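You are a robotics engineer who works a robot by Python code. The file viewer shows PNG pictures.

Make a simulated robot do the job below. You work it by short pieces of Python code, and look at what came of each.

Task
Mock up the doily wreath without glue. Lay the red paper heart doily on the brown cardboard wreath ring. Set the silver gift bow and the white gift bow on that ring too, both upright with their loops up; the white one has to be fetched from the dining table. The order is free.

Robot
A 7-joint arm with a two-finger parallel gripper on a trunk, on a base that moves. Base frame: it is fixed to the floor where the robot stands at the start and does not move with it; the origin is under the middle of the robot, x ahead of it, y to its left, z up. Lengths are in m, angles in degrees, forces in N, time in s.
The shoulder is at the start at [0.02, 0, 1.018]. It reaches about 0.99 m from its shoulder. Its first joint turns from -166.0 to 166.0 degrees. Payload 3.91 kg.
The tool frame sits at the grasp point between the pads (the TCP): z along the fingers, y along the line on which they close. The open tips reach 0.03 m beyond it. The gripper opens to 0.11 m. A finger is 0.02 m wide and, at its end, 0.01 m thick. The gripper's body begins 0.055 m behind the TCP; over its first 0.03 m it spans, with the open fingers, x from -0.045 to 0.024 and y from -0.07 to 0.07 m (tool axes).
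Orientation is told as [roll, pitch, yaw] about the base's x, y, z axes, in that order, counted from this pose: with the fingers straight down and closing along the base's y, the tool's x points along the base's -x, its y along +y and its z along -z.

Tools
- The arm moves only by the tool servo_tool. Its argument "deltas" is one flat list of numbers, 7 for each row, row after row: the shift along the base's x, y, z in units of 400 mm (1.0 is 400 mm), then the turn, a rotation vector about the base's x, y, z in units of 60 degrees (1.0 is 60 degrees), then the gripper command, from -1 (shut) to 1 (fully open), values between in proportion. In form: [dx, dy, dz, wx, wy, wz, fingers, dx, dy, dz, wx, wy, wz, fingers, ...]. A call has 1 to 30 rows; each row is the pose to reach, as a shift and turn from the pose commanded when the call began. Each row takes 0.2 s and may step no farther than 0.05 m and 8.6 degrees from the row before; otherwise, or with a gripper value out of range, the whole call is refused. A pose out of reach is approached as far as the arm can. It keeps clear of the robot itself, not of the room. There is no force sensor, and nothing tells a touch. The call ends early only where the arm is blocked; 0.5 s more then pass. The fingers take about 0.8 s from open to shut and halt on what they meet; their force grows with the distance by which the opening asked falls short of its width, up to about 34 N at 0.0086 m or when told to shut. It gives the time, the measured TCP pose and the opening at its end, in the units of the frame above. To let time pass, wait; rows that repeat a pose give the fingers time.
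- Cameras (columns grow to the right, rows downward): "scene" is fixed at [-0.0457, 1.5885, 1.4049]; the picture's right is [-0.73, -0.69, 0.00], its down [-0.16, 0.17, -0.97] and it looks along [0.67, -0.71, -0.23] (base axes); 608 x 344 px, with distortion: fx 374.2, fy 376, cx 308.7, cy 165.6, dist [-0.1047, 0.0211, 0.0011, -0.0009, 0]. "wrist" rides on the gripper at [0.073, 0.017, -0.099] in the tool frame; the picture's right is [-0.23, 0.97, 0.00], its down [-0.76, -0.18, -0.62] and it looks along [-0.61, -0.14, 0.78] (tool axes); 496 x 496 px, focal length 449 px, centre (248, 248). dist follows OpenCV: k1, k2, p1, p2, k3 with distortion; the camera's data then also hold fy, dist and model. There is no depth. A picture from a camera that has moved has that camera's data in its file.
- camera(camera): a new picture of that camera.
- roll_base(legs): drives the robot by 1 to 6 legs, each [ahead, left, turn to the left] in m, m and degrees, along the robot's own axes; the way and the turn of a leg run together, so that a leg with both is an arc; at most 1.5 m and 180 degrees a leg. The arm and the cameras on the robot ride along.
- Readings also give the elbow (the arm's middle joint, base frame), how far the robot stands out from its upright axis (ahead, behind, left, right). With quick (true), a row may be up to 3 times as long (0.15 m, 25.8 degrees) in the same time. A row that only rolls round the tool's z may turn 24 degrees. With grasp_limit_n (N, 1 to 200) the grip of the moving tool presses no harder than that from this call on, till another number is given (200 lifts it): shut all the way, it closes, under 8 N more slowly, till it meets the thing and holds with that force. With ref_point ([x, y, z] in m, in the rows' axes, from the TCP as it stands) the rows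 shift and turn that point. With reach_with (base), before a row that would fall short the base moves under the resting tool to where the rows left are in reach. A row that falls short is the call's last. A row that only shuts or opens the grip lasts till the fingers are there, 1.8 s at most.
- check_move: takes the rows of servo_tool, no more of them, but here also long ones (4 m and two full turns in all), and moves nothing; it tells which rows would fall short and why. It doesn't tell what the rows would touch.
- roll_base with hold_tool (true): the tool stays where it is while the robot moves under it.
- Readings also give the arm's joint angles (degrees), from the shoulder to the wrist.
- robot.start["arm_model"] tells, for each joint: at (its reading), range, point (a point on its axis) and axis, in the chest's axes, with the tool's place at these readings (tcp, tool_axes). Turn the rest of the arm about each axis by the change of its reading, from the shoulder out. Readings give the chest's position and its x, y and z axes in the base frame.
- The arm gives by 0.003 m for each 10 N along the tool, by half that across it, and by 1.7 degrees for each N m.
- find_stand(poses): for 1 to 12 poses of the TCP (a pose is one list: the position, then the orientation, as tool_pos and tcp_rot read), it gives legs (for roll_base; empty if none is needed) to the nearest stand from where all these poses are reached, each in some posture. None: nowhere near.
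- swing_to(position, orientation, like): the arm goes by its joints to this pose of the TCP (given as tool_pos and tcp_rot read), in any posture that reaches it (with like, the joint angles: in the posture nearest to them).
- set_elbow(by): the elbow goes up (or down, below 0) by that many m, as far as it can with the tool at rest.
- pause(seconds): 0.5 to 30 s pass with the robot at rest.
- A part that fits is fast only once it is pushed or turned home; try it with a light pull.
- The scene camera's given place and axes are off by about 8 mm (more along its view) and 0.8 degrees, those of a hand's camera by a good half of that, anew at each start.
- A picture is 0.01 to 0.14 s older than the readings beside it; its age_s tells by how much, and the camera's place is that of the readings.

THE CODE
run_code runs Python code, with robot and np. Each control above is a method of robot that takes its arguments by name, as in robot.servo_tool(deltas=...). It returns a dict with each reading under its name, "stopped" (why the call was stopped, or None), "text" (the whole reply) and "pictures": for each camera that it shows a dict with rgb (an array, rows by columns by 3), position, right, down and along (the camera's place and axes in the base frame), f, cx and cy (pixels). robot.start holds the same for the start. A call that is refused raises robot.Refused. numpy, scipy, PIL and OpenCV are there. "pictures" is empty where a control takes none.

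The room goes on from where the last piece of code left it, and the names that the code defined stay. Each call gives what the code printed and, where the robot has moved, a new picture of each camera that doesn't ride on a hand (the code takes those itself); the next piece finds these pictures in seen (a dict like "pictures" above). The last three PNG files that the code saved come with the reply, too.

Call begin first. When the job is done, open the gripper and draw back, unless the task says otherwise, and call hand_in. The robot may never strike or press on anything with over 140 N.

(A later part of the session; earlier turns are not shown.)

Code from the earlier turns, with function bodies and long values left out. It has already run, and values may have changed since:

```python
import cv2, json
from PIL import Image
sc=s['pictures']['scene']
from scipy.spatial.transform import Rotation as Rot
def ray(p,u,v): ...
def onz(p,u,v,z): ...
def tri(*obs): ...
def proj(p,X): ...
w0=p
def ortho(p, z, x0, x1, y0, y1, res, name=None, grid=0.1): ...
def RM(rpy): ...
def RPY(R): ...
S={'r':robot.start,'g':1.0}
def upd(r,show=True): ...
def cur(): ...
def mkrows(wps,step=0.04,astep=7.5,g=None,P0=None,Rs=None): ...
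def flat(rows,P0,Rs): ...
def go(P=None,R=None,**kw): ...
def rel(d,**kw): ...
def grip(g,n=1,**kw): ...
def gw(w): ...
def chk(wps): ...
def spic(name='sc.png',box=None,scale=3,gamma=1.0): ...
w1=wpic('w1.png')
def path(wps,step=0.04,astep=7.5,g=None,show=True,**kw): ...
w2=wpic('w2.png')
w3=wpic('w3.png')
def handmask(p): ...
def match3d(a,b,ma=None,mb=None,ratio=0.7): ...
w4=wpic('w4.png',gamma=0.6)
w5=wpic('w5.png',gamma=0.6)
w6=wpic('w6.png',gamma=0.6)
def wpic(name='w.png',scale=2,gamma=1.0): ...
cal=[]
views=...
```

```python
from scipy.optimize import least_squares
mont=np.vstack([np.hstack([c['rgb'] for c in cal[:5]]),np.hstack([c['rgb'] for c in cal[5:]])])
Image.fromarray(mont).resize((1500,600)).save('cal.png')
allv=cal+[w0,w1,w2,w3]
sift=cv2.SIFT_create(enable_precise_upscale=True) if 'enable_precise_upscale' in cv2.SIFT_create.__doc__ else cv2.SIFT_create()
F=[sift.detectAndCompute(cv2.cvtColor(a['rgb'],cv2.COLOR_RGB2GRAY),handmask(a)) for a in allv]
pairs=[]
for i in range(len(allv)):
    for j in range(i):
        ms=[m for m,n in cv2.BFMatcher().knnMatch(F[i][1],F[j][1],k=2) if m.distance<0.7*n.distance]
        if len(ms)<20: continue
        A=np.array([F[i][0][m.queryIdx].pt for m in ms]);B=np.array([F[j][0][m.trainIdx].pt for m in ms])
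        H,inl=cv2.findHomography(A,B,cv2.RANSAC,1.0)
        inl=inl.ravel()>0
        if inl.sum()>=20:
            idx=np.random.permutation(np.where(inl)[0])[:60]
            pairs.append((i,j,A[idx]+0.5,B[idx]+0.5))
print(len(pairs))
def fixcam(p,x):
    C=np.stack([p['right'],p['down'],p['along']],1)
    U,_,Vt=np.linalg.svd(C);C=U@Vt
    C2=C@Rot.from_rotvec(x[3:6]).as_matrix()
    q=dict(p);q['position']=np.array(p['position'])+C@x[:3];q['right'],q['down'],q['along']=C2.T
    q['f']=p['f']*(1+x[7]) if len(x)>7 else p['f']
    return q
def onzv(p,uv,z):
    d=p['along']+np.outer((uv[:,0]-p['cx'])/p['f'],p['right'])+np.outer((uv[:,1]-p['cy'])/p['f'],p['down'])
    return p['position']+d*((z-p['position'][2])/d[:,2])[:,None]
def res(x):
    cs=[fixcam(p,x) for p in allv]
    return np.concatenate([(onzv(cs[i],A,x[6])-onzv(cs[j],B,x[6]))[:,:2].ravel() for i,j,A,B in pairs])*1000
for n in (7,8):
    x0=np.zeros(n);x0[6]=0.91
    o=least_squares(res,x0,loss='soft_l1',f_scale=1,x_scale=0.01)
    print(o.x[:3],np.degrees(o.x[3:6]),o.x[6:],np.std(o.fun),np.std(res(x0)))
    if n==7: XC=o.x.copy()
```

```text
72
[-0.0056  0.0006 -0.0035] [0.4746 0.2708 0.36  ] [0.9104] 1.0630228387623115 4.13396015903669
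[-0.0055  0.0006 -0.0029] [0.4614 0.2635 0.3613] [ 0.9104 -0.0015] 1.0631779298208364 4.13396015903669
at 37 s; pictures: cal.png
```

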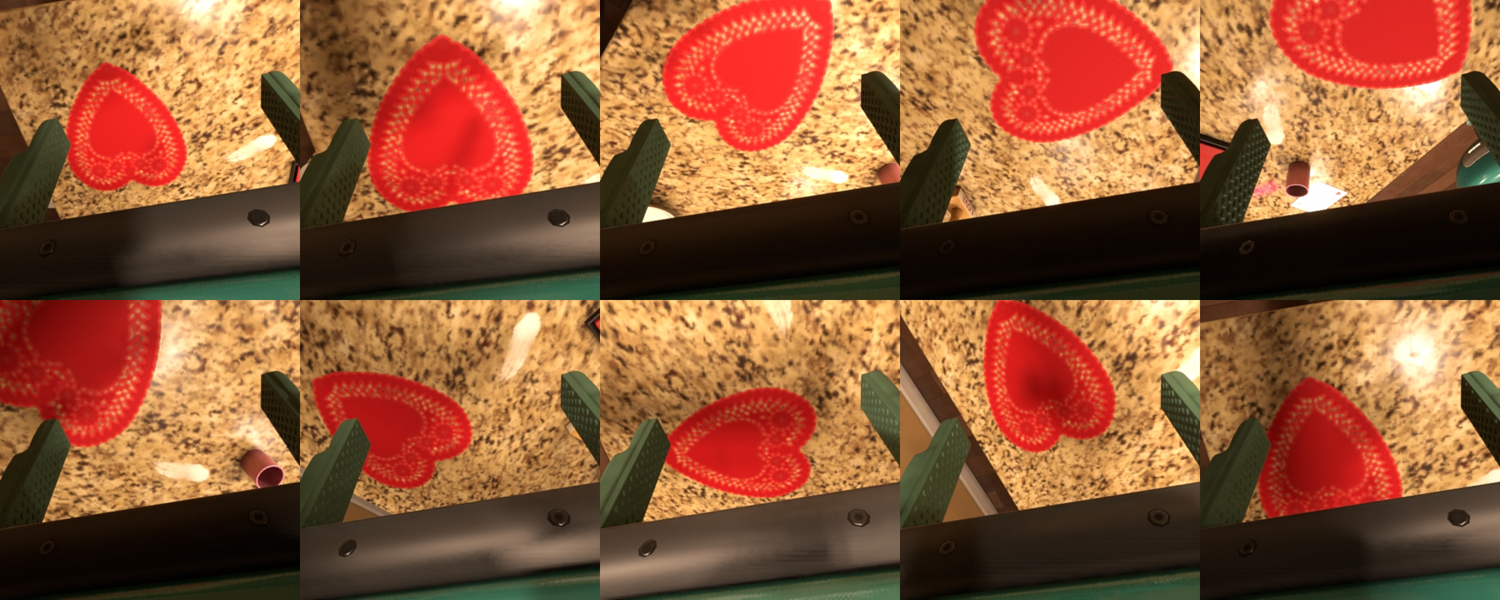

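```python
ZC=0.910
_wp=wpic
def wpic(name='w.png',scale=2,gamma=1.0):
    return fixcam(_wp(name,scale,gamma),XC)
calf=[fixcam(c,XC) for c in cal]
W=[fixcam(c,XC) for c in (w0,w1,w2,w3,w4,w5,w6)]
c=calf[0]
for pt in [[.01,.055,.03],[-.01,.055,.03],[.01,-.055,.03],[-.01,-.055,.03]]:
    print(pt,proj(c,c['tp']+c['tr']@np.array(pt))*2, proj(cal[0],c['tp']+c['tr']@np.array(pt))*2)
def mosaic(ps,z,x0,x1,y0,y1,res,name,grid=0.05):
    out=None
    for p in ps:
        q=dict(p);q['rgb']=np.dstack([handmask(p)*255]*3)
        m=ortho(q,z,x0,x1,y0,y1,res,None,0)[...,0]>250
        im=ortho(p,z,x0,x1,y0,y1,res,None,0)
        if out is None: out=np.zeros_like(im)
        out[m]=im[m]
    H,Wd=out.shape[:2]
    if grid:
        ov=out.copy()
        for x in np.arange(np.ceil(x0/grid)*grid,x1,grid):
            r=int((x1-x)/res); cv2.line(ov,(0,r),(Wd,r),(0,255,255),1); cv2.putText(out,'%.2f'%x,(2,r-2),0,0.45,(0,0,255),2);cv2.putText(ov,'%.2f'%x,(2,r-2),0,0.45,(0,255,255),1)
        for y in np.arange(np.ceil(y0/grid)*grid,y1,grid):
            cc=int((y1-y)/res); cv2.line(ov,(cc,0),(cc,H),(0,255,255),1); cv2.putText(out,'%.2f'%y,(cc+2,12),0,0.45,(0,0,255),2);cv2.putText(ov,'%.2f'%y,(cc+2,12),0,0.45,(0,255,255),1)
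        out=cv2.addWeighted(out,0.4,ov,0.6,0)
    Image.fromarray(out).save(name)
    return out
_=mosaic([W[0],calf[4],W[1],W[3],W[2],calf[0],calf[9]],ZC,0.35,1.25,-0.35,0.8,0.0009,'m.png')
```

```text
[0.01, 0.055, 0.03] [[868.9613 242.4632]] [[848.9985 233.774 ]]
[-0.01, 0.055, 0.03] [[866.3936 354.4564]] [[847.5212 349.2877]]
[0.01, -0.055, 0.03] [[202.7877 387.102 ]] [[167.6286 378.9813]]
[-0.01, -0.055, 0.03] [[249.2841 478.3549]] [[217.701  472.3852]]
at 37 s; pictures: m.png
```

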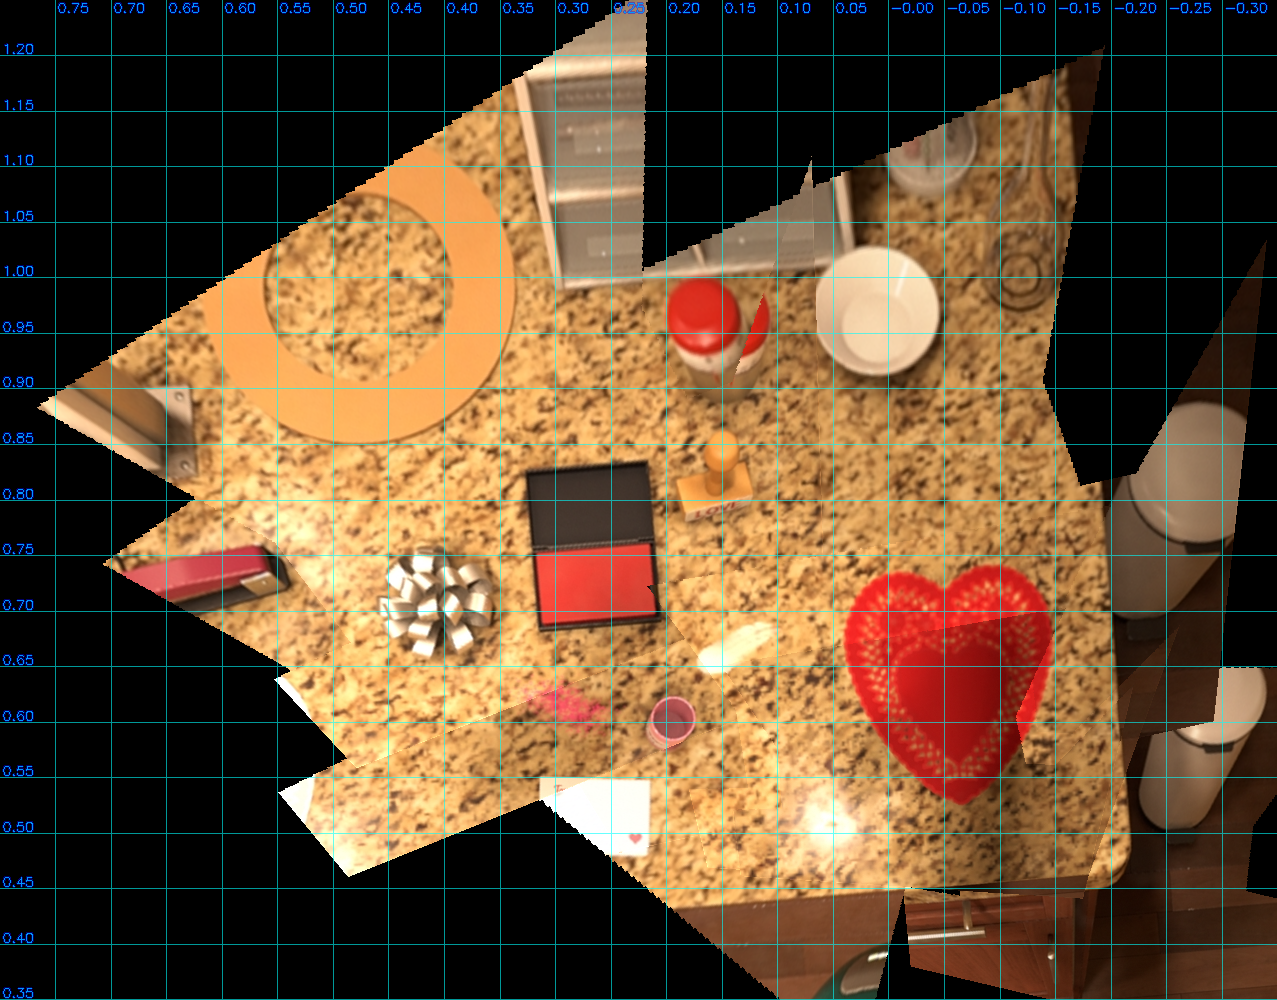

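```python
go([0.62,-0.057,1.02],[0,0,4.7],g=gw(0.03))
go([0.62,-0.057,0.955],[0,0,4.7],step=0.02)
grip(gw(0.03),2)
pa=wpic('w1.png')
z0=cur()[0][2]
tot=0
for k in range(6):
    dz=[-0.008,-0.003,-0.001,-0.001,-0.001,-0.001][k];tot+=dz
    r=robot.servo_tool(deltas=[0,0,dz/0.4,0,0,0,S['g']]*3);upd(r,False)
    print(round(z0+tot,4),r['tool_pos'],r['tcp_rot'],r['stopped'])
pb=wpic('w2.png')
```

```text
t 38.8 pos [0.621, -0.0568, 1.0191] rot [-0.1, -0.1, 4.4] w 0.0302 q [-8.0, 29.4, -19.0, 82.8, 9.8, 69.3, -16.5] elb [0.2414, 0.0164, 1.3283] base [0.0018, 0.003, -0.2]  
t 40.1 pos [0.6198, -0.0586, 0.9559] rot [0.0, 0.0, 4.9] w 0.0302 q [-7.2, 32.9, -17.7, 87.1, 10.8, 61.6, -18.0] elb [0.2576, 0.0209, 1.315] base [0.0018, 0.003, -0.2]  
t 40.5 pos [0.62, -0.0585, 0.9558] rot [0.0, 0.0, 4.9] w 0.0302 q [-7.2, 32.8, -17.7, 87.2, 10.8, 61.6, -18.0] elb [0.2576, 0.0209, 1.315] base [0.0018, 0.003, -0.2]  
0.9478 [0.6211, -0.0583, 0.9491] [0.0, -0.1, 4.9] None
0.9448 [0.6204, -0.0584, 0.9463] [0.0, 0.0, 4.9] None
0.9438 [0.6182, -0.0584, 0.9454] [0.0, 0.0, 4.9] None
0.9428 [0.6198, -0.0586, 0.9435] [0.0, 0.0, 4.9] None
0.9418 [0.6208, -0.0595, 0.9426] [0.0, 0.0, 4.9] None
0.9408 [0.62, -0.0583, 0.9403] [0.0, 0.0, 4.9] None
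at 45 s; pictures: scene, w1.png, w2.png
```

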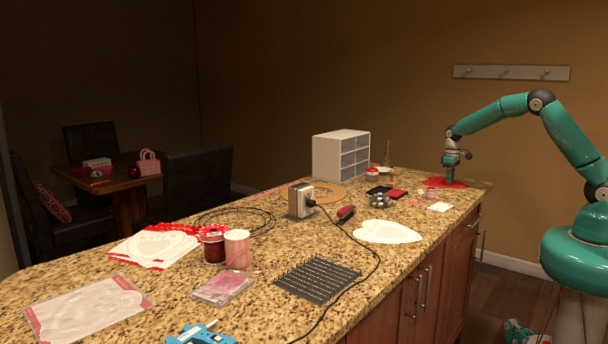

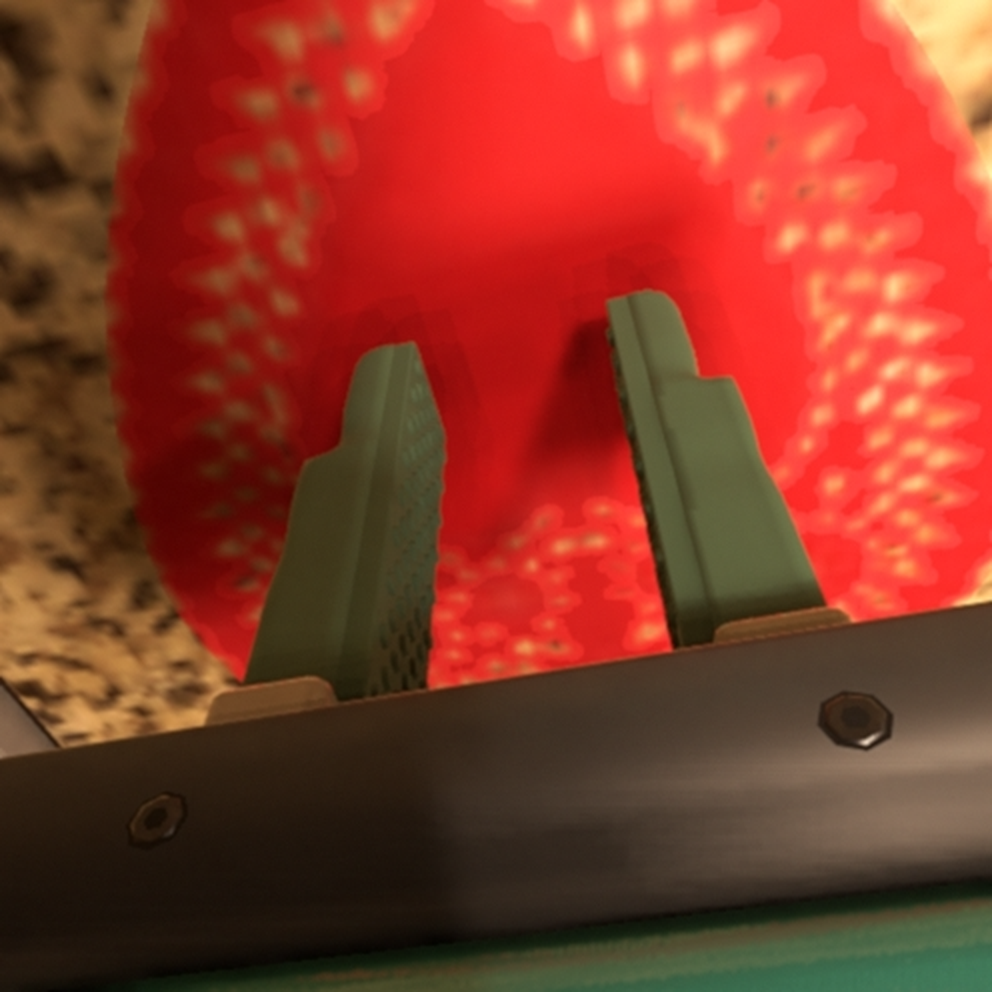

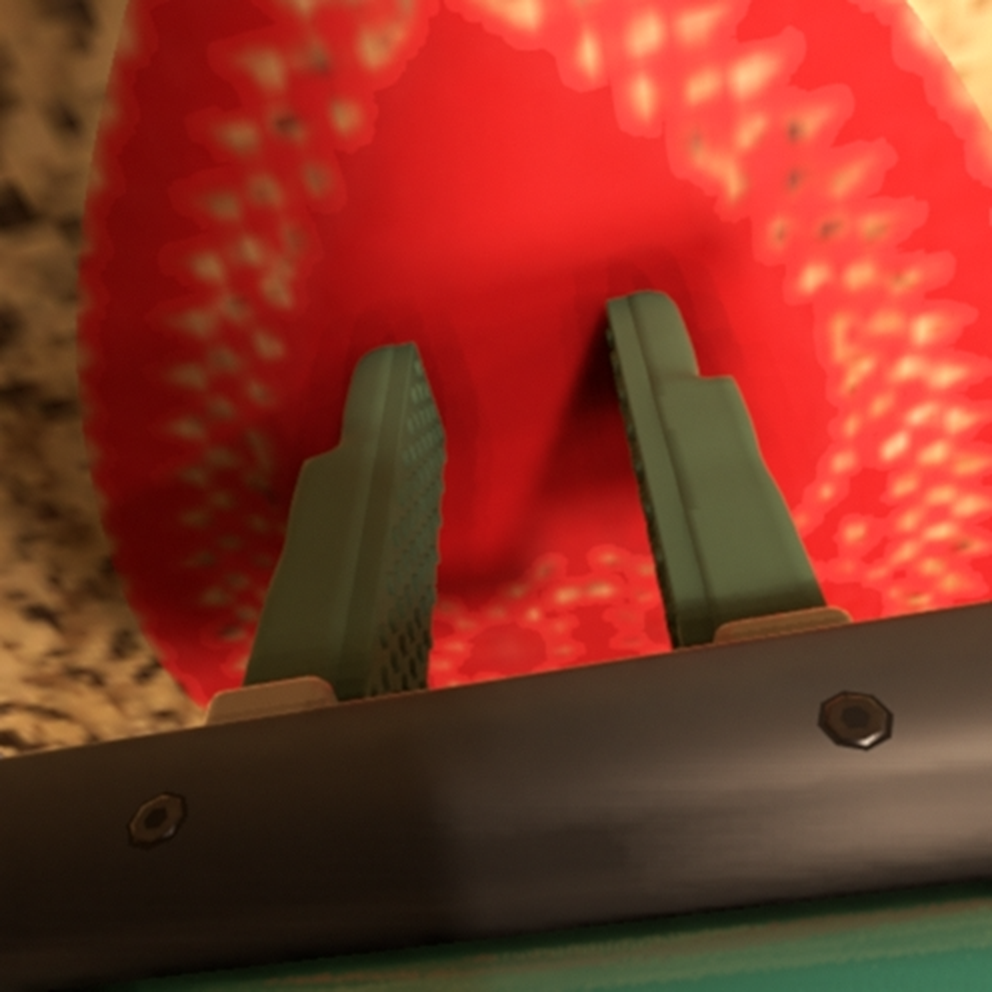

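```python
def shift(a,b,box):
    x0,y0,x1,y1=box
    A=cv2.cvtColor(a['rgb'],cv2.COLOR_RGB2GRAY)[y0:y1,x0:x1].astype(np.float32);B=cv2.cvtColor(b['rgb'],cv2.COLOR_RGB2GRAY)[y0:y1,x0:x1].astype(np.float32)
    M=np.eye(2,3,dtype=np.float32)
    try: cv2.findTransformECC(A,B,M,cv2.MOTION_TRANSLATION,(3,100,1e-5))
    except Exception as e: return None
    return M[:,2]
prev=pb
for k in range(3):
    dz=-0.001;tot+=dz
    r=robot.servo_tool(deltas=[0,0,dz/0.4,0,0,0,S['g']]*3);upd(r,False)
    q=wpic('w2.png')
    print(round(z0+tot,4),r['tool_pos'],r['tcp_rot'],r['stopped'],shift(prev,q,(90,20,180,160)),shift(prev,q,(380,20,470,180)))
    prev=q
```

```text
0.9398 [0.6201, -0.0583, 0.9402] [0.0, -0.1, 4.9] None [-0.0702 -0.0422] [ 0.1187 -0.0468]
0.9388 [0.6201, -0.0584, 0.9402] [0.0, -0.1, 4.9] None [0.0012 0.024 ] [-0.0163  0.0248]
0.9378 [0.6201, -0.0584, 0.9402] [0.0, -0.1, 4.9] None [-0.0576 -0.0144] [ 0.0252 -0.0334]
at 47 s; pictures: scene, w2.png
```

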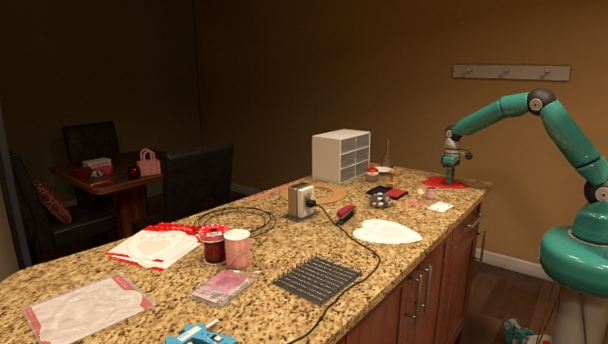

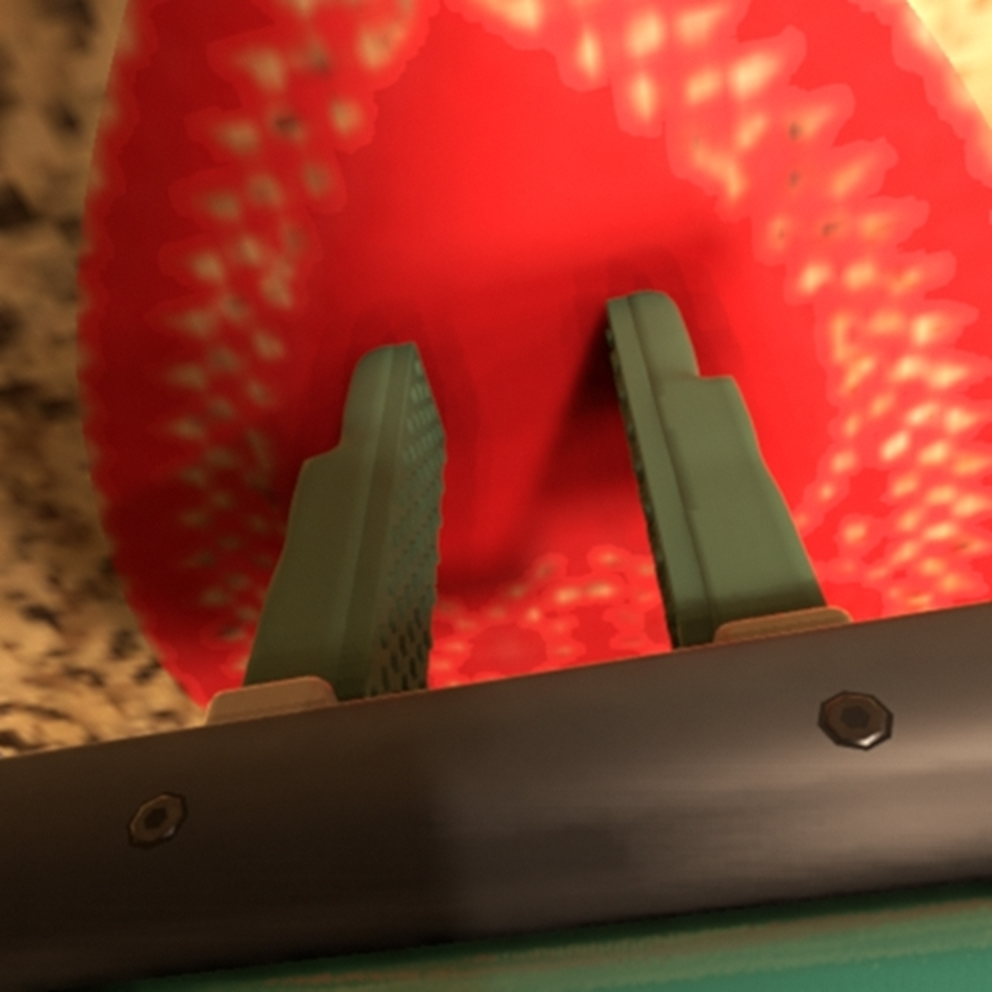

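```python
TH=np.radians(4.7);ex=np.array([np.cos(TH),np.sin(TH),0]);ey=np.array([-np.sin(TH),np.cos(TH),0]);ez=np.array([0,0,1.])
def dmove(d,n,g=None,hold=1,**kw):
    if g is not None: S['g']=g
    d=np.array(d,float);rows=[]
    for i in list(range(1,n+1))+[n]*hold: rows+=list(d*i/n/0.4)+[0,0,0,S['g']]
    return upd(robot.servo_tool(deltas=[float(x) for x in rows],**kw))
dmove([0,0,0.0008],1)
dmove(-0.03*ex,6)
q=wpic('w2.png')
_=spic('sc.png',(380,130,520,230),7)
```

```text
t 47.3 pos [0.6201, -0.0584, 0.9402] rot [0.0, -0.1, 4.9] w 0.0302 q [-7.0, 33.7, -17.4, 88.1, 11.1, 59.9, -18.2] elb [0.261, 0.0186, 1.3124] base [0.0018, 0.003, -0.2]  
t 48.8 pos [0.5906, -0.0613, 0.9404] rot [0.0, -0.2, 5.0] w 0.0302 q [-7.5, 29.7, -17.7, 94.6, 10.4, 57.1, -18.6] elb [0.2399, 0.0198, 1.3277] base [0.0018, 0.003, -0.2]
at 49 s; pictures: scene, w2.png, sc.png
```

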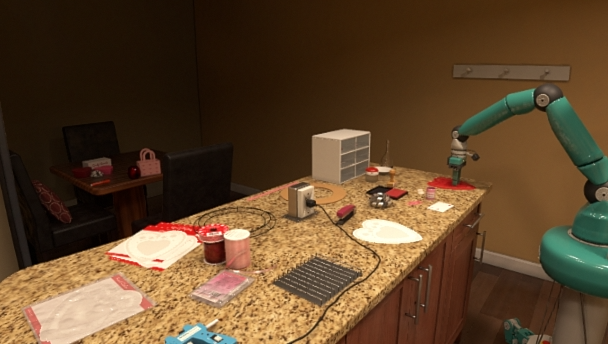

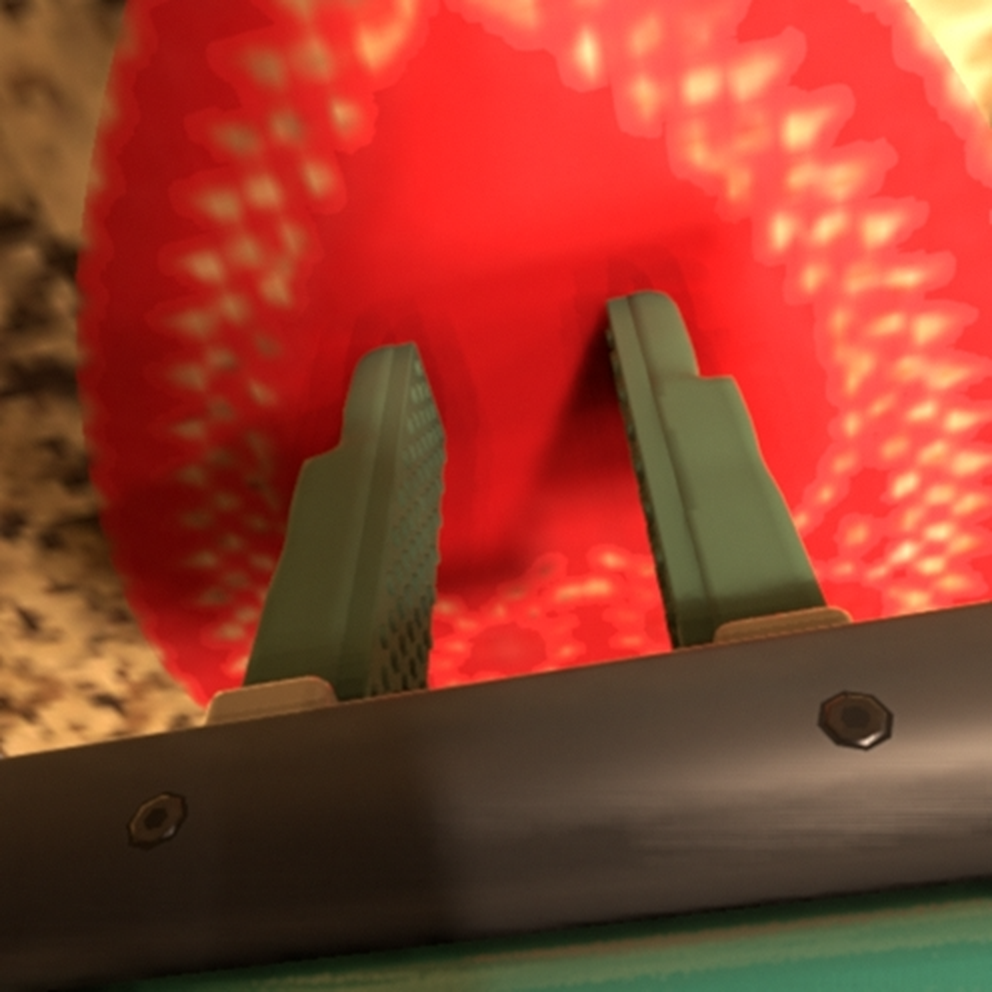

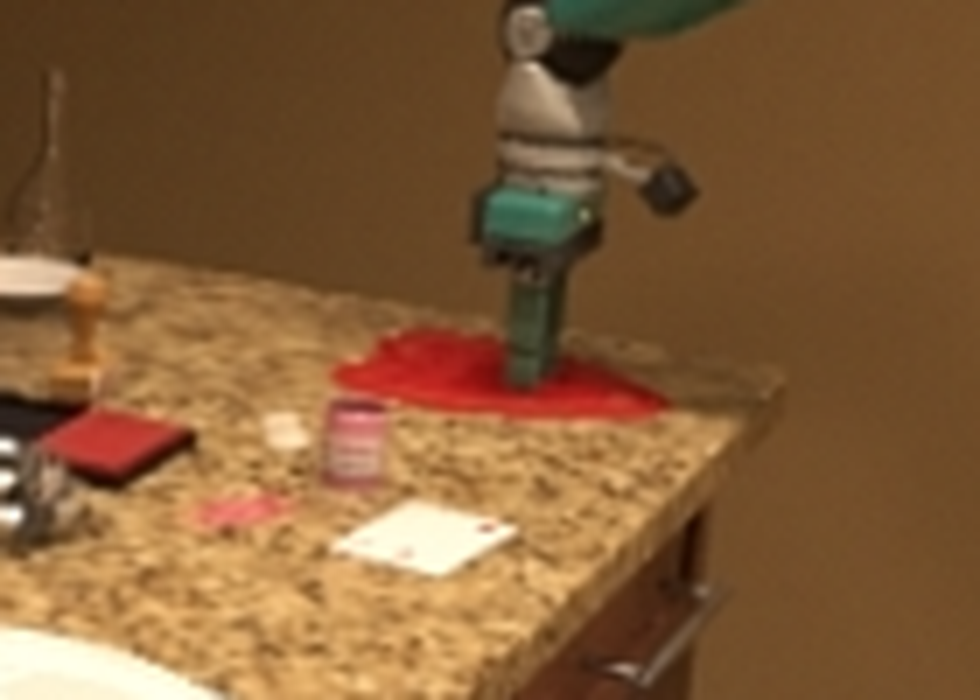

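```python
dmove(-0.095*ex,16)
q=wpic('w1.png')
dmove([0,0,0.012],4)
dmove([0,0,0.06],3)
go([0.42,-0.06,1.08],[0,10,10],g=1)
d1=wpic('w2.png')
_=spic('sc.png',(400,130,540,230),7)
```

```text
t 52.3 pos [0.4961, -0.0686, 0.9405] rot [0.0, -0.2, 4.9] w 0.0302 q [-8.4, 17.5, -18.9, 112.9, 7.3, 50.6, -19.2] elb [0.17, 0.0093, 1.3714] base [0.0018, 0.003, -0.2]  
t 53.4 pos [0.4955, -0.0686, 0.9518] rot [0.0, -0.1, 4.9] w 0.0302 q [-8.5, 16.5, -19.0, 112.3, 6.7, 52.1, -18.8] elb [0.1665, 0.0098, 1.3714] base [0.0018, 0.003, -0.2]  
t 54.7 pos [0.4949, -0.0676, 1.0111] rot [0.0, -0.1, 4.9] w 0.0302 q [-9.1, 11.9, -19.3, 108.6, 4.5, 60.1, -17.0] elb [0.1363, 0.0069, 1.3784] base [0.0018, 0.003, -0.2]  
t 55.8 pos [0.4207, -0.0606, 1.0815] rot [0.2, 10.2, 10.1] w 0.1098 q [-10.8, 2.2, -18.5, 109.9, -2.2, 77.9, -17.0] elb [0.0734, -0.0045, 1.3961] base [0.0019, 0.003, -0.2]
at 56 s; pictures: scene, w1.png, w2.png, sc.png
```

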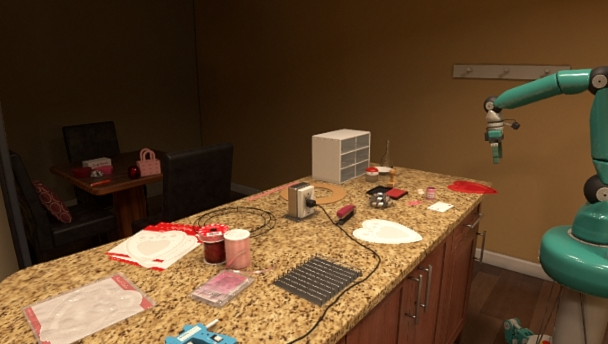

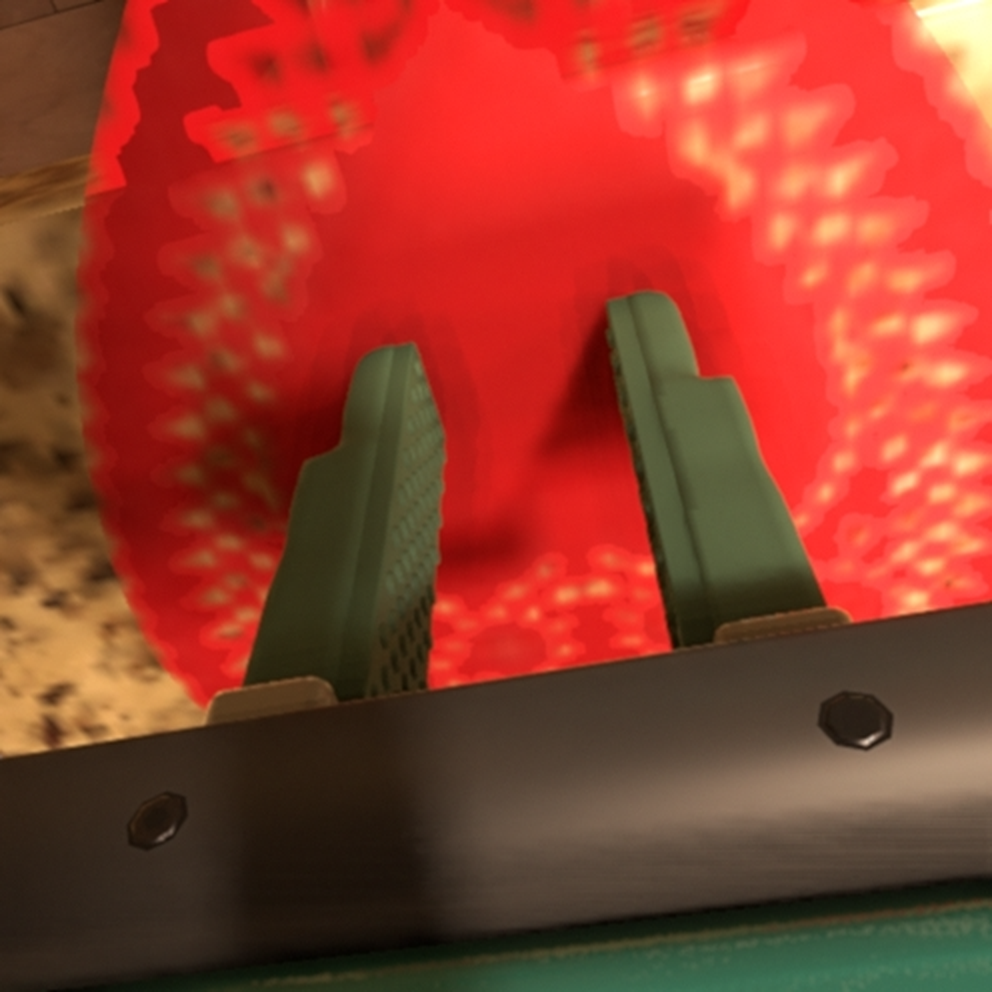

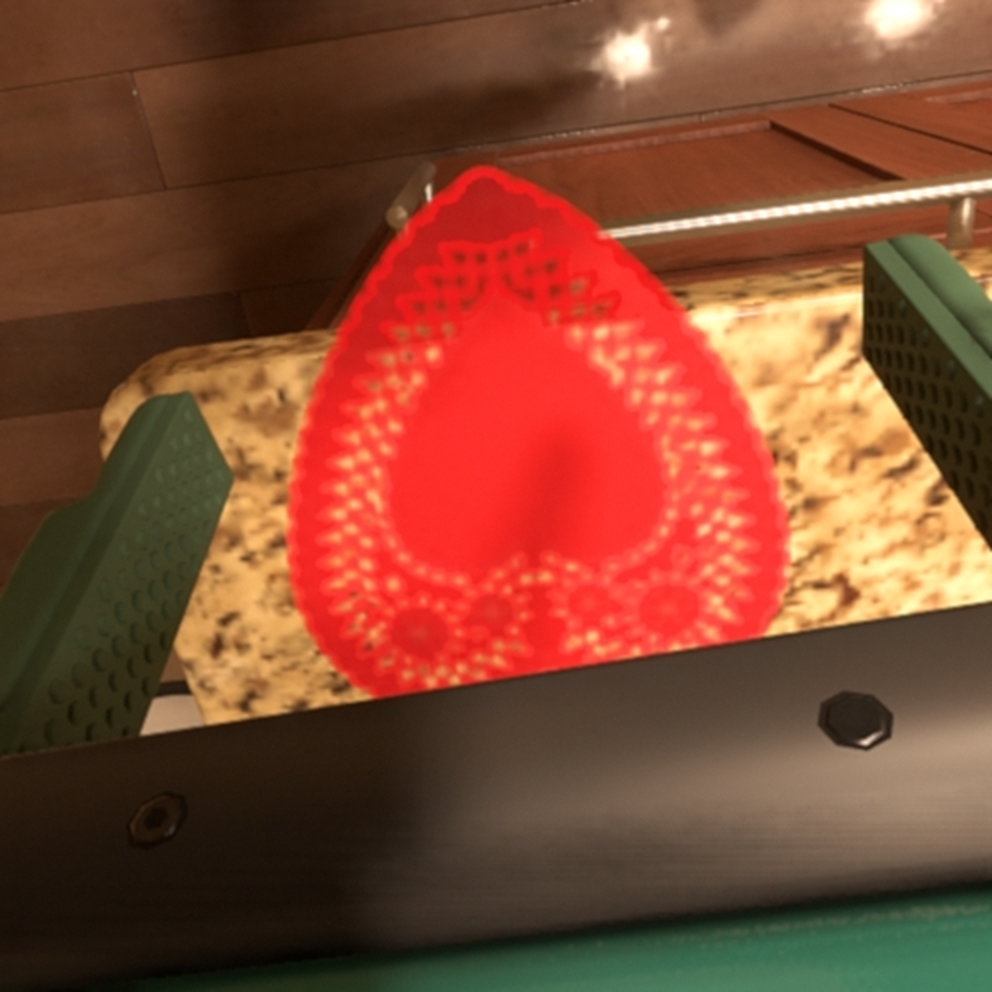

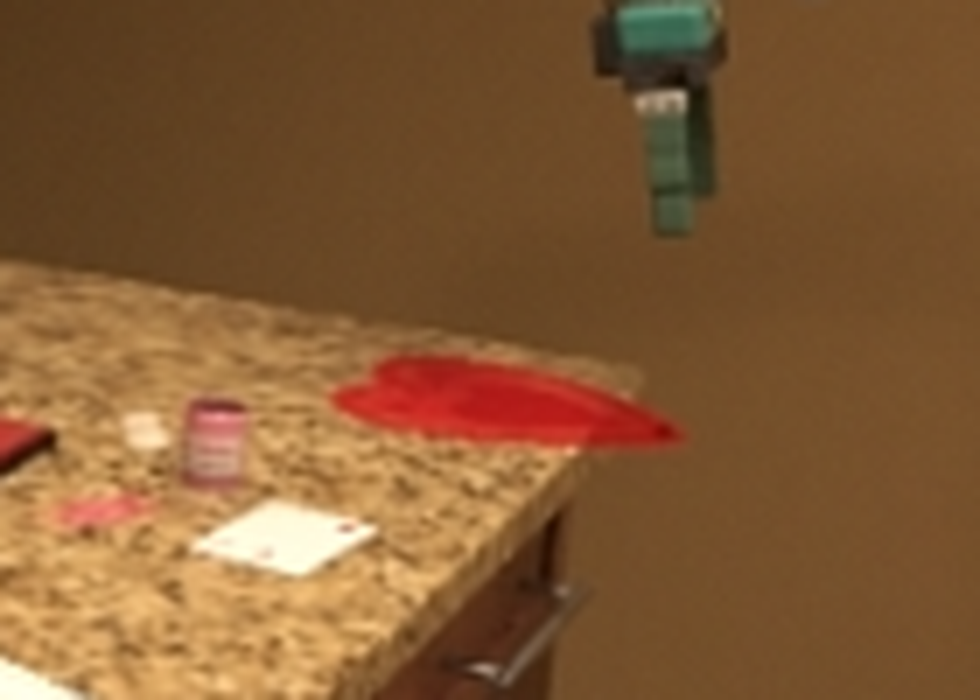

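```python
_=mosaic([d1],ZC,0.35,0.65,-0.25,0.1,0.0004,'m.png')
print('tip',onz(d1,484/2,166/2,ZC),'edge',onz(d1,320/2,358/2,ZC),onz(d1,800/2,308/2,ZC))
go([0.40,-0.1,1.3],[0,0,0])
look=[]
def arc(a0,a1,r=0.41,z=1.3,pitch=0):
    n=int(abs(a1-a0)/15)+1
    return [([0.02+r*np.cos(np.radians(a)),r*np.sin(np.radians(a)),z],[0,pitch,a+13]) for a in np.linspace(a0,a1,n+1)[1:]]
a=-15
for b in (-60,-110,-155):
    path(arc(a,b,pitch=-8),step=0.048,astep=8.3);a=b
    look.append(wpic(None))
Image.fromarray((255*(np.hstack([c['rgb'] for c in look])/255.)**0.7).astype(np.uint8)).save('l.png')
```

```text
tip [ 0.4016 -0.0738  0.91  ] edge [ 0.4598 -0.1325  0.91  ] [0.45   0.0251 0.91  ]
t 57.4 pos [0.3992, -0.1013, 1.2988] rot [0.0, 0.0, -0.1] w 0.1098 q [-7.4, -5.8, -19.9, 86.0, -2.0, 99.4, -12.7] elb [0.0187, -0.0125, 1.4001] base [0.0018, 0.003, -0.2]  
t 59.4 pos [0.2248, -0.3542, 1.2999] rot [0.0, -8.0, -46.8] w 0.1098 q [8.7, -10.4, -43.7, 87.7, -6.2, 91.8, -6.3] elb [-0.0236, -0.0185, 1.3951] base [0.0019, 0.003, -0.2]  
t 61.4 pos [-0.1187, -0.3842, 1.3016] rot [0.2, -8.0, -97.3] w 0.1098 q [30.8, -19.5, -59.3, 87.4, -17.4, 94.2, 5.0] elb [-0.0887, 0.0281, 1.3813] base [0.0019, 0.003, -0.2]  
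t 64.6 pos [-0.3527, -0.1743, 1.2989] rot [-0.3, -8.1, -142.0] w 0.1098 q [85.5, -14.8, -55.4, 87.8, -12.6, 92.5, -0.3] elb [-0.0194, 0.0723, 1.3894] base [0.0018, 0.0029, -0.2]
at 65 s; pictures: scene, m.png, l.png
```

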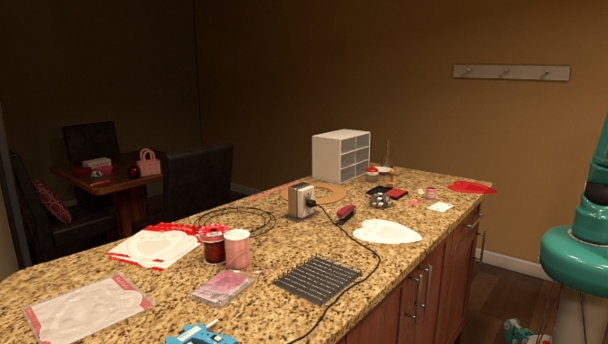

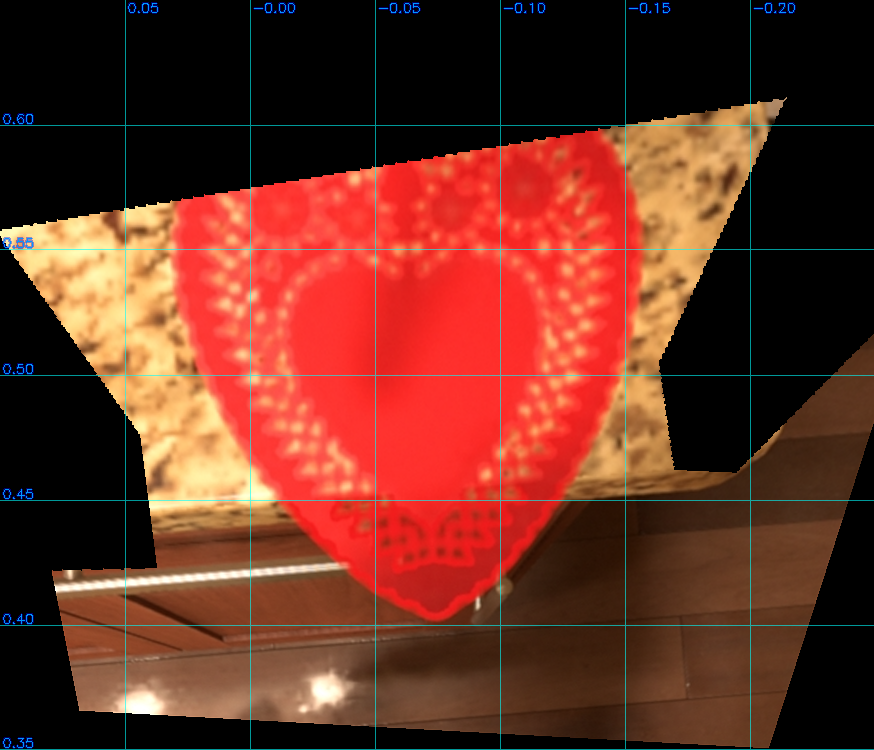

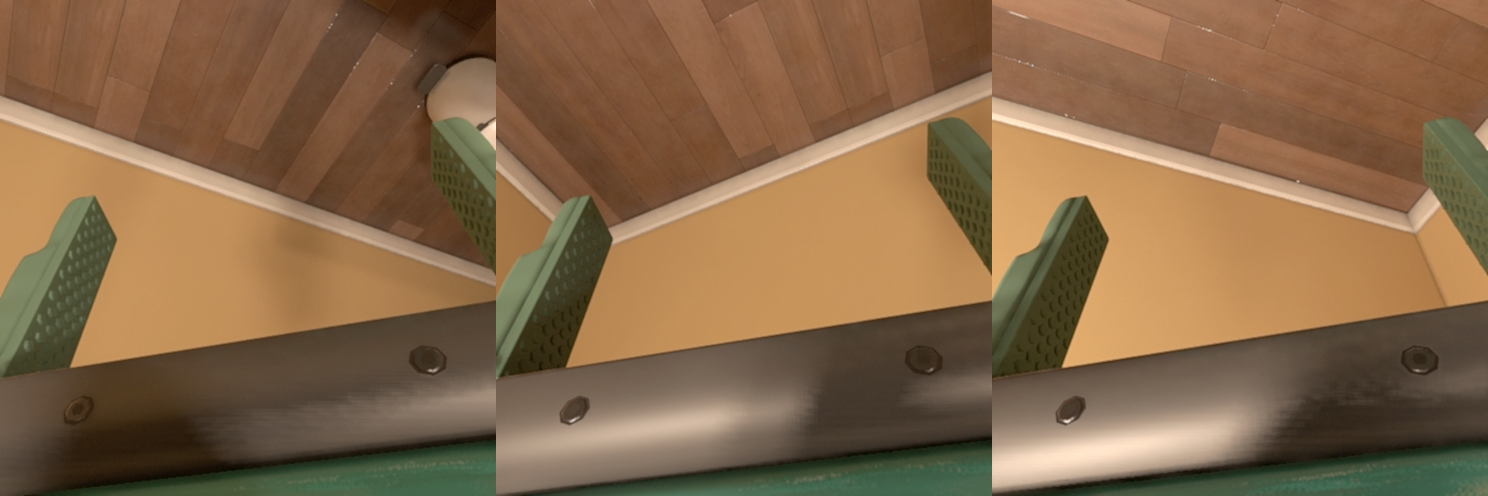

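```python
a=-155
for b in (-30,70,120):
    path(arc(a,b,pitch=-8),step=0.048,astep=8.3);a=b
    look.append(wpic(None))
Image.fromarray((255*(np.hstack([c['rgb'] for c in look[3:]])/255.)**0.7).astype(np.uint8)).save('l.png')
path(arc(a,0,pitch=-8),step=0.048,astep=8.3)
_=mosaic([W[6]]+look+[W[0]],0,-1.6,4.8,-1.8,2.0,0.006,'m.png',0.5)
_=mosaic(look+[W[0]],0,-1.4,1.6,-1.6,1.6,0.003,'m2.png',0.2)
```

```text
t 70.7 pos [0.3755, -0.2041, 1.2993] rot [0.0, -8.2, -17.0] w 0.1098 q [28.6, -7.0, -2.0, 87.9, 1.8, 91.2, -13.5] elb [0.0147, 0.0017, 1.4004] base [0.0018, 0.003, -0.2]  
t 75.4 pos [0.1592, 0.3846, 1.2991] rot [-0.1, -7.7, 83.0] w 0.1098 q [-10.1, -11.8, 48.4, 87.9, 11.9, 92.9, -23.3] elb [-0.0348, 0.0204, 1.3941] base [0.0018, 0.003, -0.2]  
t 81.3 pos [-0.0629, 0.3977, 1.3001] rot [0.1, -8.1, 114.6] w 0.1098 q [-155.7, -11.4, -45.3, 87.9, -7.3, 92.2, -5.0] elb [0.0731, 0.0047, 1.3947] base [0.0018, 0.003, -0.2]  
SHORT 0.12932788357597738 18.386530191170998 time: 81.3
tool_pos: [-0.0629, 0.3977, 1.3001]
tcp_rot: [0.1, -8.1, 114.6]
gripper_width: 0.1098
joint angles: [-155.7, -11.4, -45.3, 87.9, -7.3, 92.2, -5.0]
elbow: [0.0731, 0.0047, 1.3947]
out of reach, approached as far as the arm can: row 6 (row 6: the arm would meet the robot's body; short by 0.042 m and 6.0 degrees)
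joints allow a turn about the tool's z of: [0.0, -170.0]
robot x, y, heading: [0.0018, 0.003, -0.2]
stands out: [0.317, 0.321, 0.438, 0.373]
chest position: [-0.0007, -0.0005, 1.0174]
chest axes: [[1.0, 0.0001, 0.0004], [-0.0001, 1.0, 0.0], [-0.0004, 0.0, 1.0]]
Traceback (most recent call last):
  File "code15", line 4, in <module>
    path(arc(a,b,pitch=-8),step=0.048,astep=8.3);a=b
    ~~~~^^^^^^^^^^^^^^^^^^^^^^^^^^^^^^^^^^^^^^^^
  File "code4", line 18, in path
    print('SHORT',e,ea,r['text']); raise RuntimeError('short')
                                   ^^^^^^^^^^^^^^^^^^^^^^^^^^^
RuntimeError: short
at 81 s; pictures: scene
```

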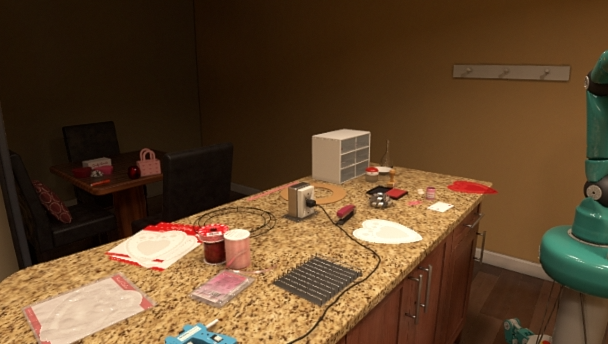

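```python
look.append(wpic(None))
Image.fromarray((255*(np.hstack([c['rgb'] for c in look[3:]])/255.)**0.7).astype(np.uint8)).save('l.png')
path(arc(101,0,pitch=-8),step=0.048,astep=8.3)
_=mosaic([W[6]]+look+[W[0]],0,-1.6,4.8,-1.8,2.0,0.006,'m.png',0.5)
_=mosaic(look+[W[0]],0,-1.4,1.6,-1.6,1.6,0.003,'m2.png',0.2)
```

```text
t 86.7 pos [0.4313, 0.0002, 1.2995] rot [0.2, -7.9, 13.0] w 0.1098 q [-92.7, -28.7, -61.2, 87.4, -27.6, 97.9, 13.9] elb [0.0627, -0.165, 1.3595] base [0.0018, 0.003, -0.2]
at 87 s; pictures: scene, l.png, m.png, m2.png
```

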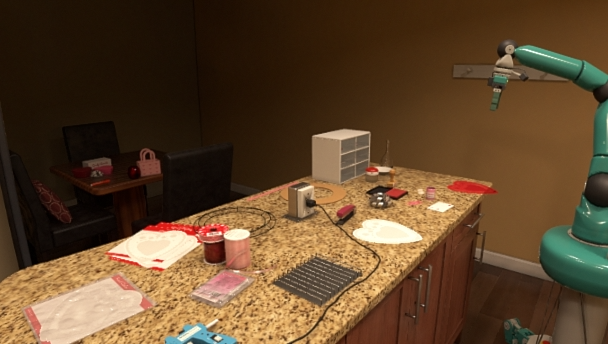

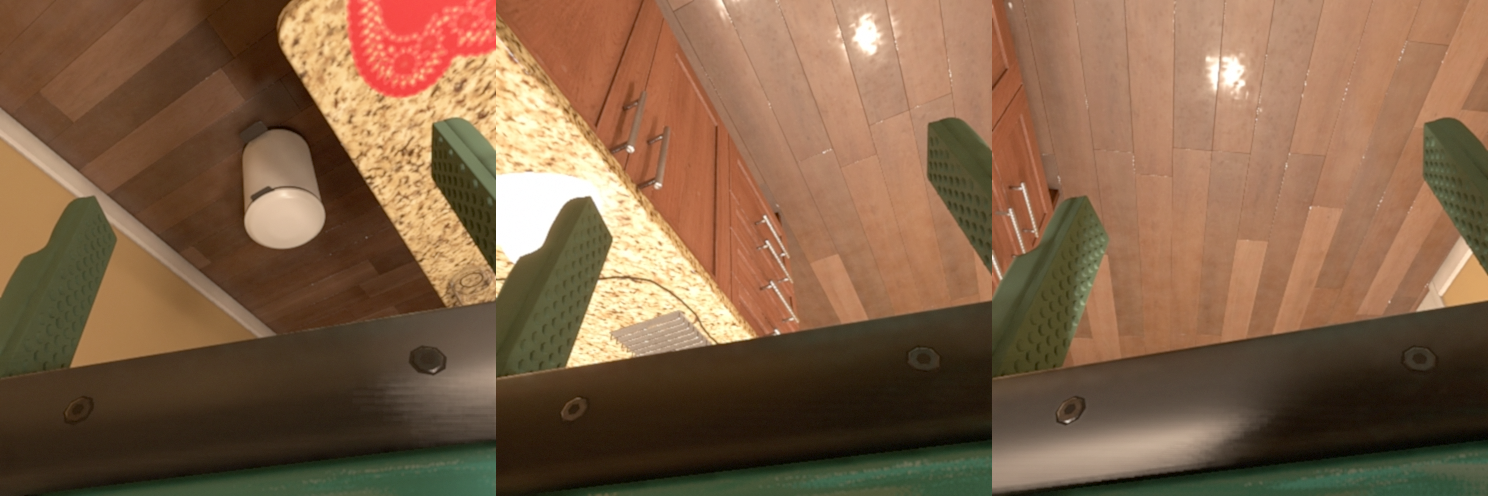

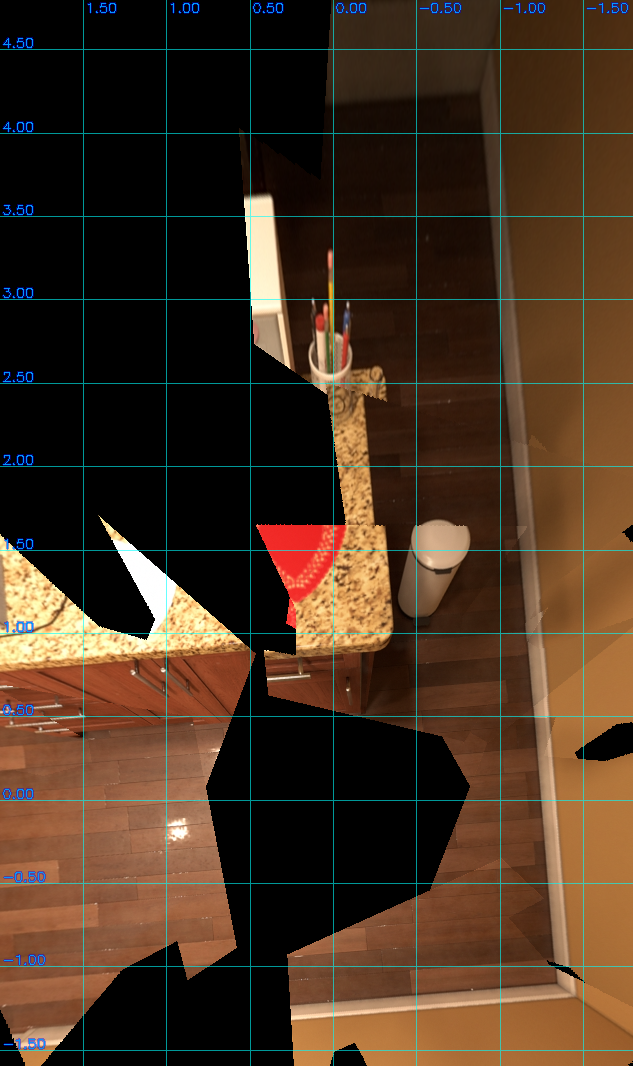

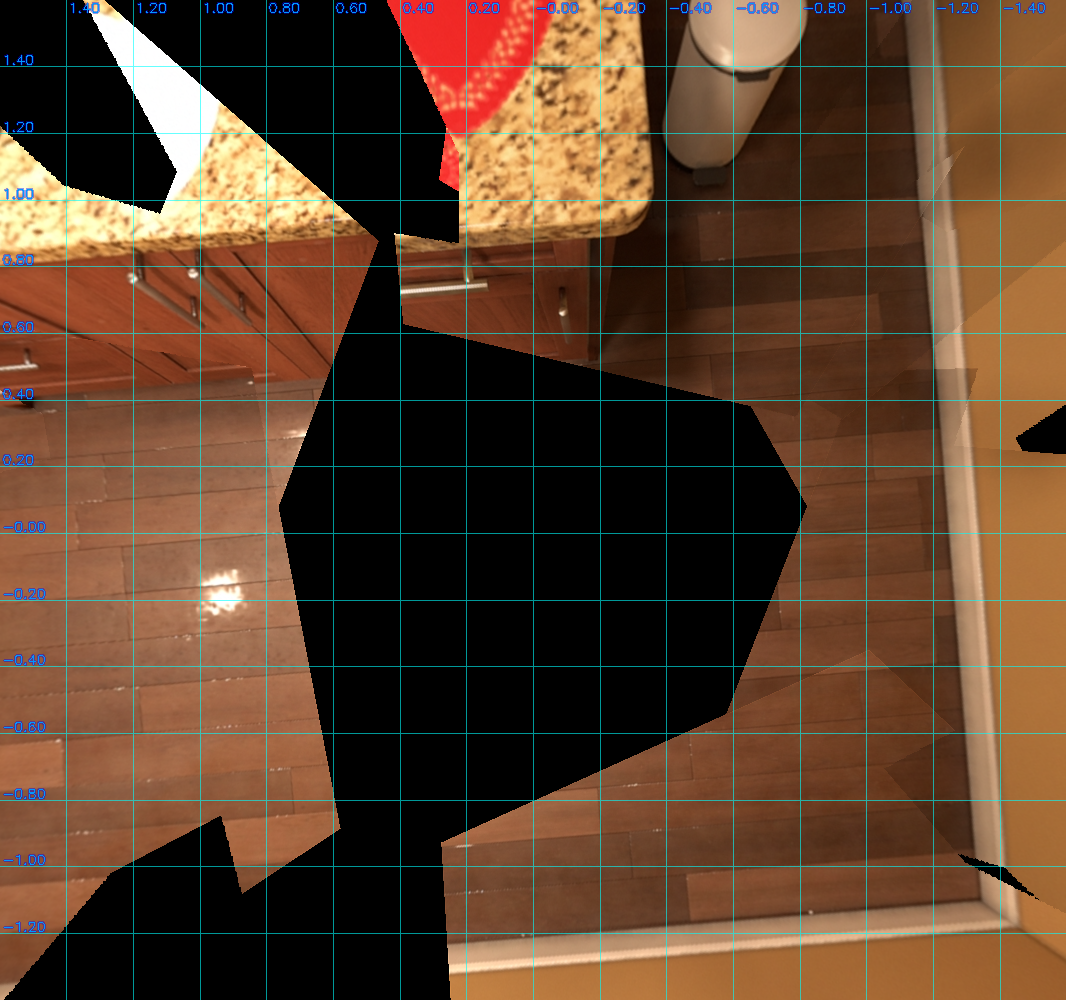

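```python
def base(legs,**kw):
    r=robot.roll_base(legs=legs,**kw);upd(r);print(r['stands out']);return r
def base_to(x,y,h=None,**kw):
    bx,by,bh=S['r']['robot x, y, heading'];a=np.radians(bh)
    d=np.array([x-bx,y-by]);l=[float(d@[np.cos(a),np.sin(a)]),float(d@[-np.sin(a),np.cos(a)]),0]
    legs=[l]
    if h is not None and abs(h-bh)>0.5: legs.append([0,0,float(h-bh)])
    return base(legs,**kw)
def Rside(az,tilt,up=1):
    a=np.radians(az);t=np.radians(tilt)
    z=np.array([np.cos(a)*np.cos(t),np.sin(a)*np.cos(t),-np.sin(t)])
    y=up*np.array([np.cos(a)*np.sin(t),np.sin(a)*np.sin(t),np.cos(t)])
    return np.stack([np.cross(y,z),y,z],1)
base_to(-0.38,-0.05)
print(RPY(Rside(4.7,0)))
r=robot.swing_to(position=[0.25,-0.086,1.10],orientation=[float(v) for v in RPY(Rside(4.7,10))],like=[0,20,0,100,0,-30,90]);upd(r);print(r['text'])
```

```text
t 92.6 pos [0.0542, -0.0524, 1.2981] rot [0.3, -7.9, 13.2] w 0.1098 q [-92.8, -28.6, -61.3, 87.4, -27.5, 97.9, 13.9] elb [-0.3164, -0.2192, 1.3605] base [-0.376, -0.0524, 0.3]  
[0.472, 0.319, 0.373, 0.372]
[ 90.    0.  -85.3]
t 97.9 pos [0.2492, -0.085, 1.1005] rot [80.0, -0.2, -85.5] w 0.1098 q [15.1, 8.7, 9.0, 125.7, -17.7, -35.2, 101.4] elb [-0.2623, -0.0744, 1.3869] base [-0.3762, -0.0524, 0.3]  
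time: 97.9
tool_pos: [0.2492, -0.085, 1.1005]
tcp_rot: [80.0, -0.2, -85.5]
gripper_width: 0.1098
joint angles: [15.1, 8.7, 9.0, 125.7, -17.7, -35.2, 101.4]
elbow: [-0.2623, -0.0744, 1.3869]
robot x, y, heading: [-0.3762, -0.0524, 0.3]
stands out: [0.67, 0.319, 0.373, 0.372]
chest position: [-0.3789, -0.0555, 1.0182]
chest axes: [[1.0, 0.0034, 0.0002], [-0.0034, 1.0, 0.0002], [-0.0002, -0.0002, 1.0]]
at 98 s; pictures: scene
```

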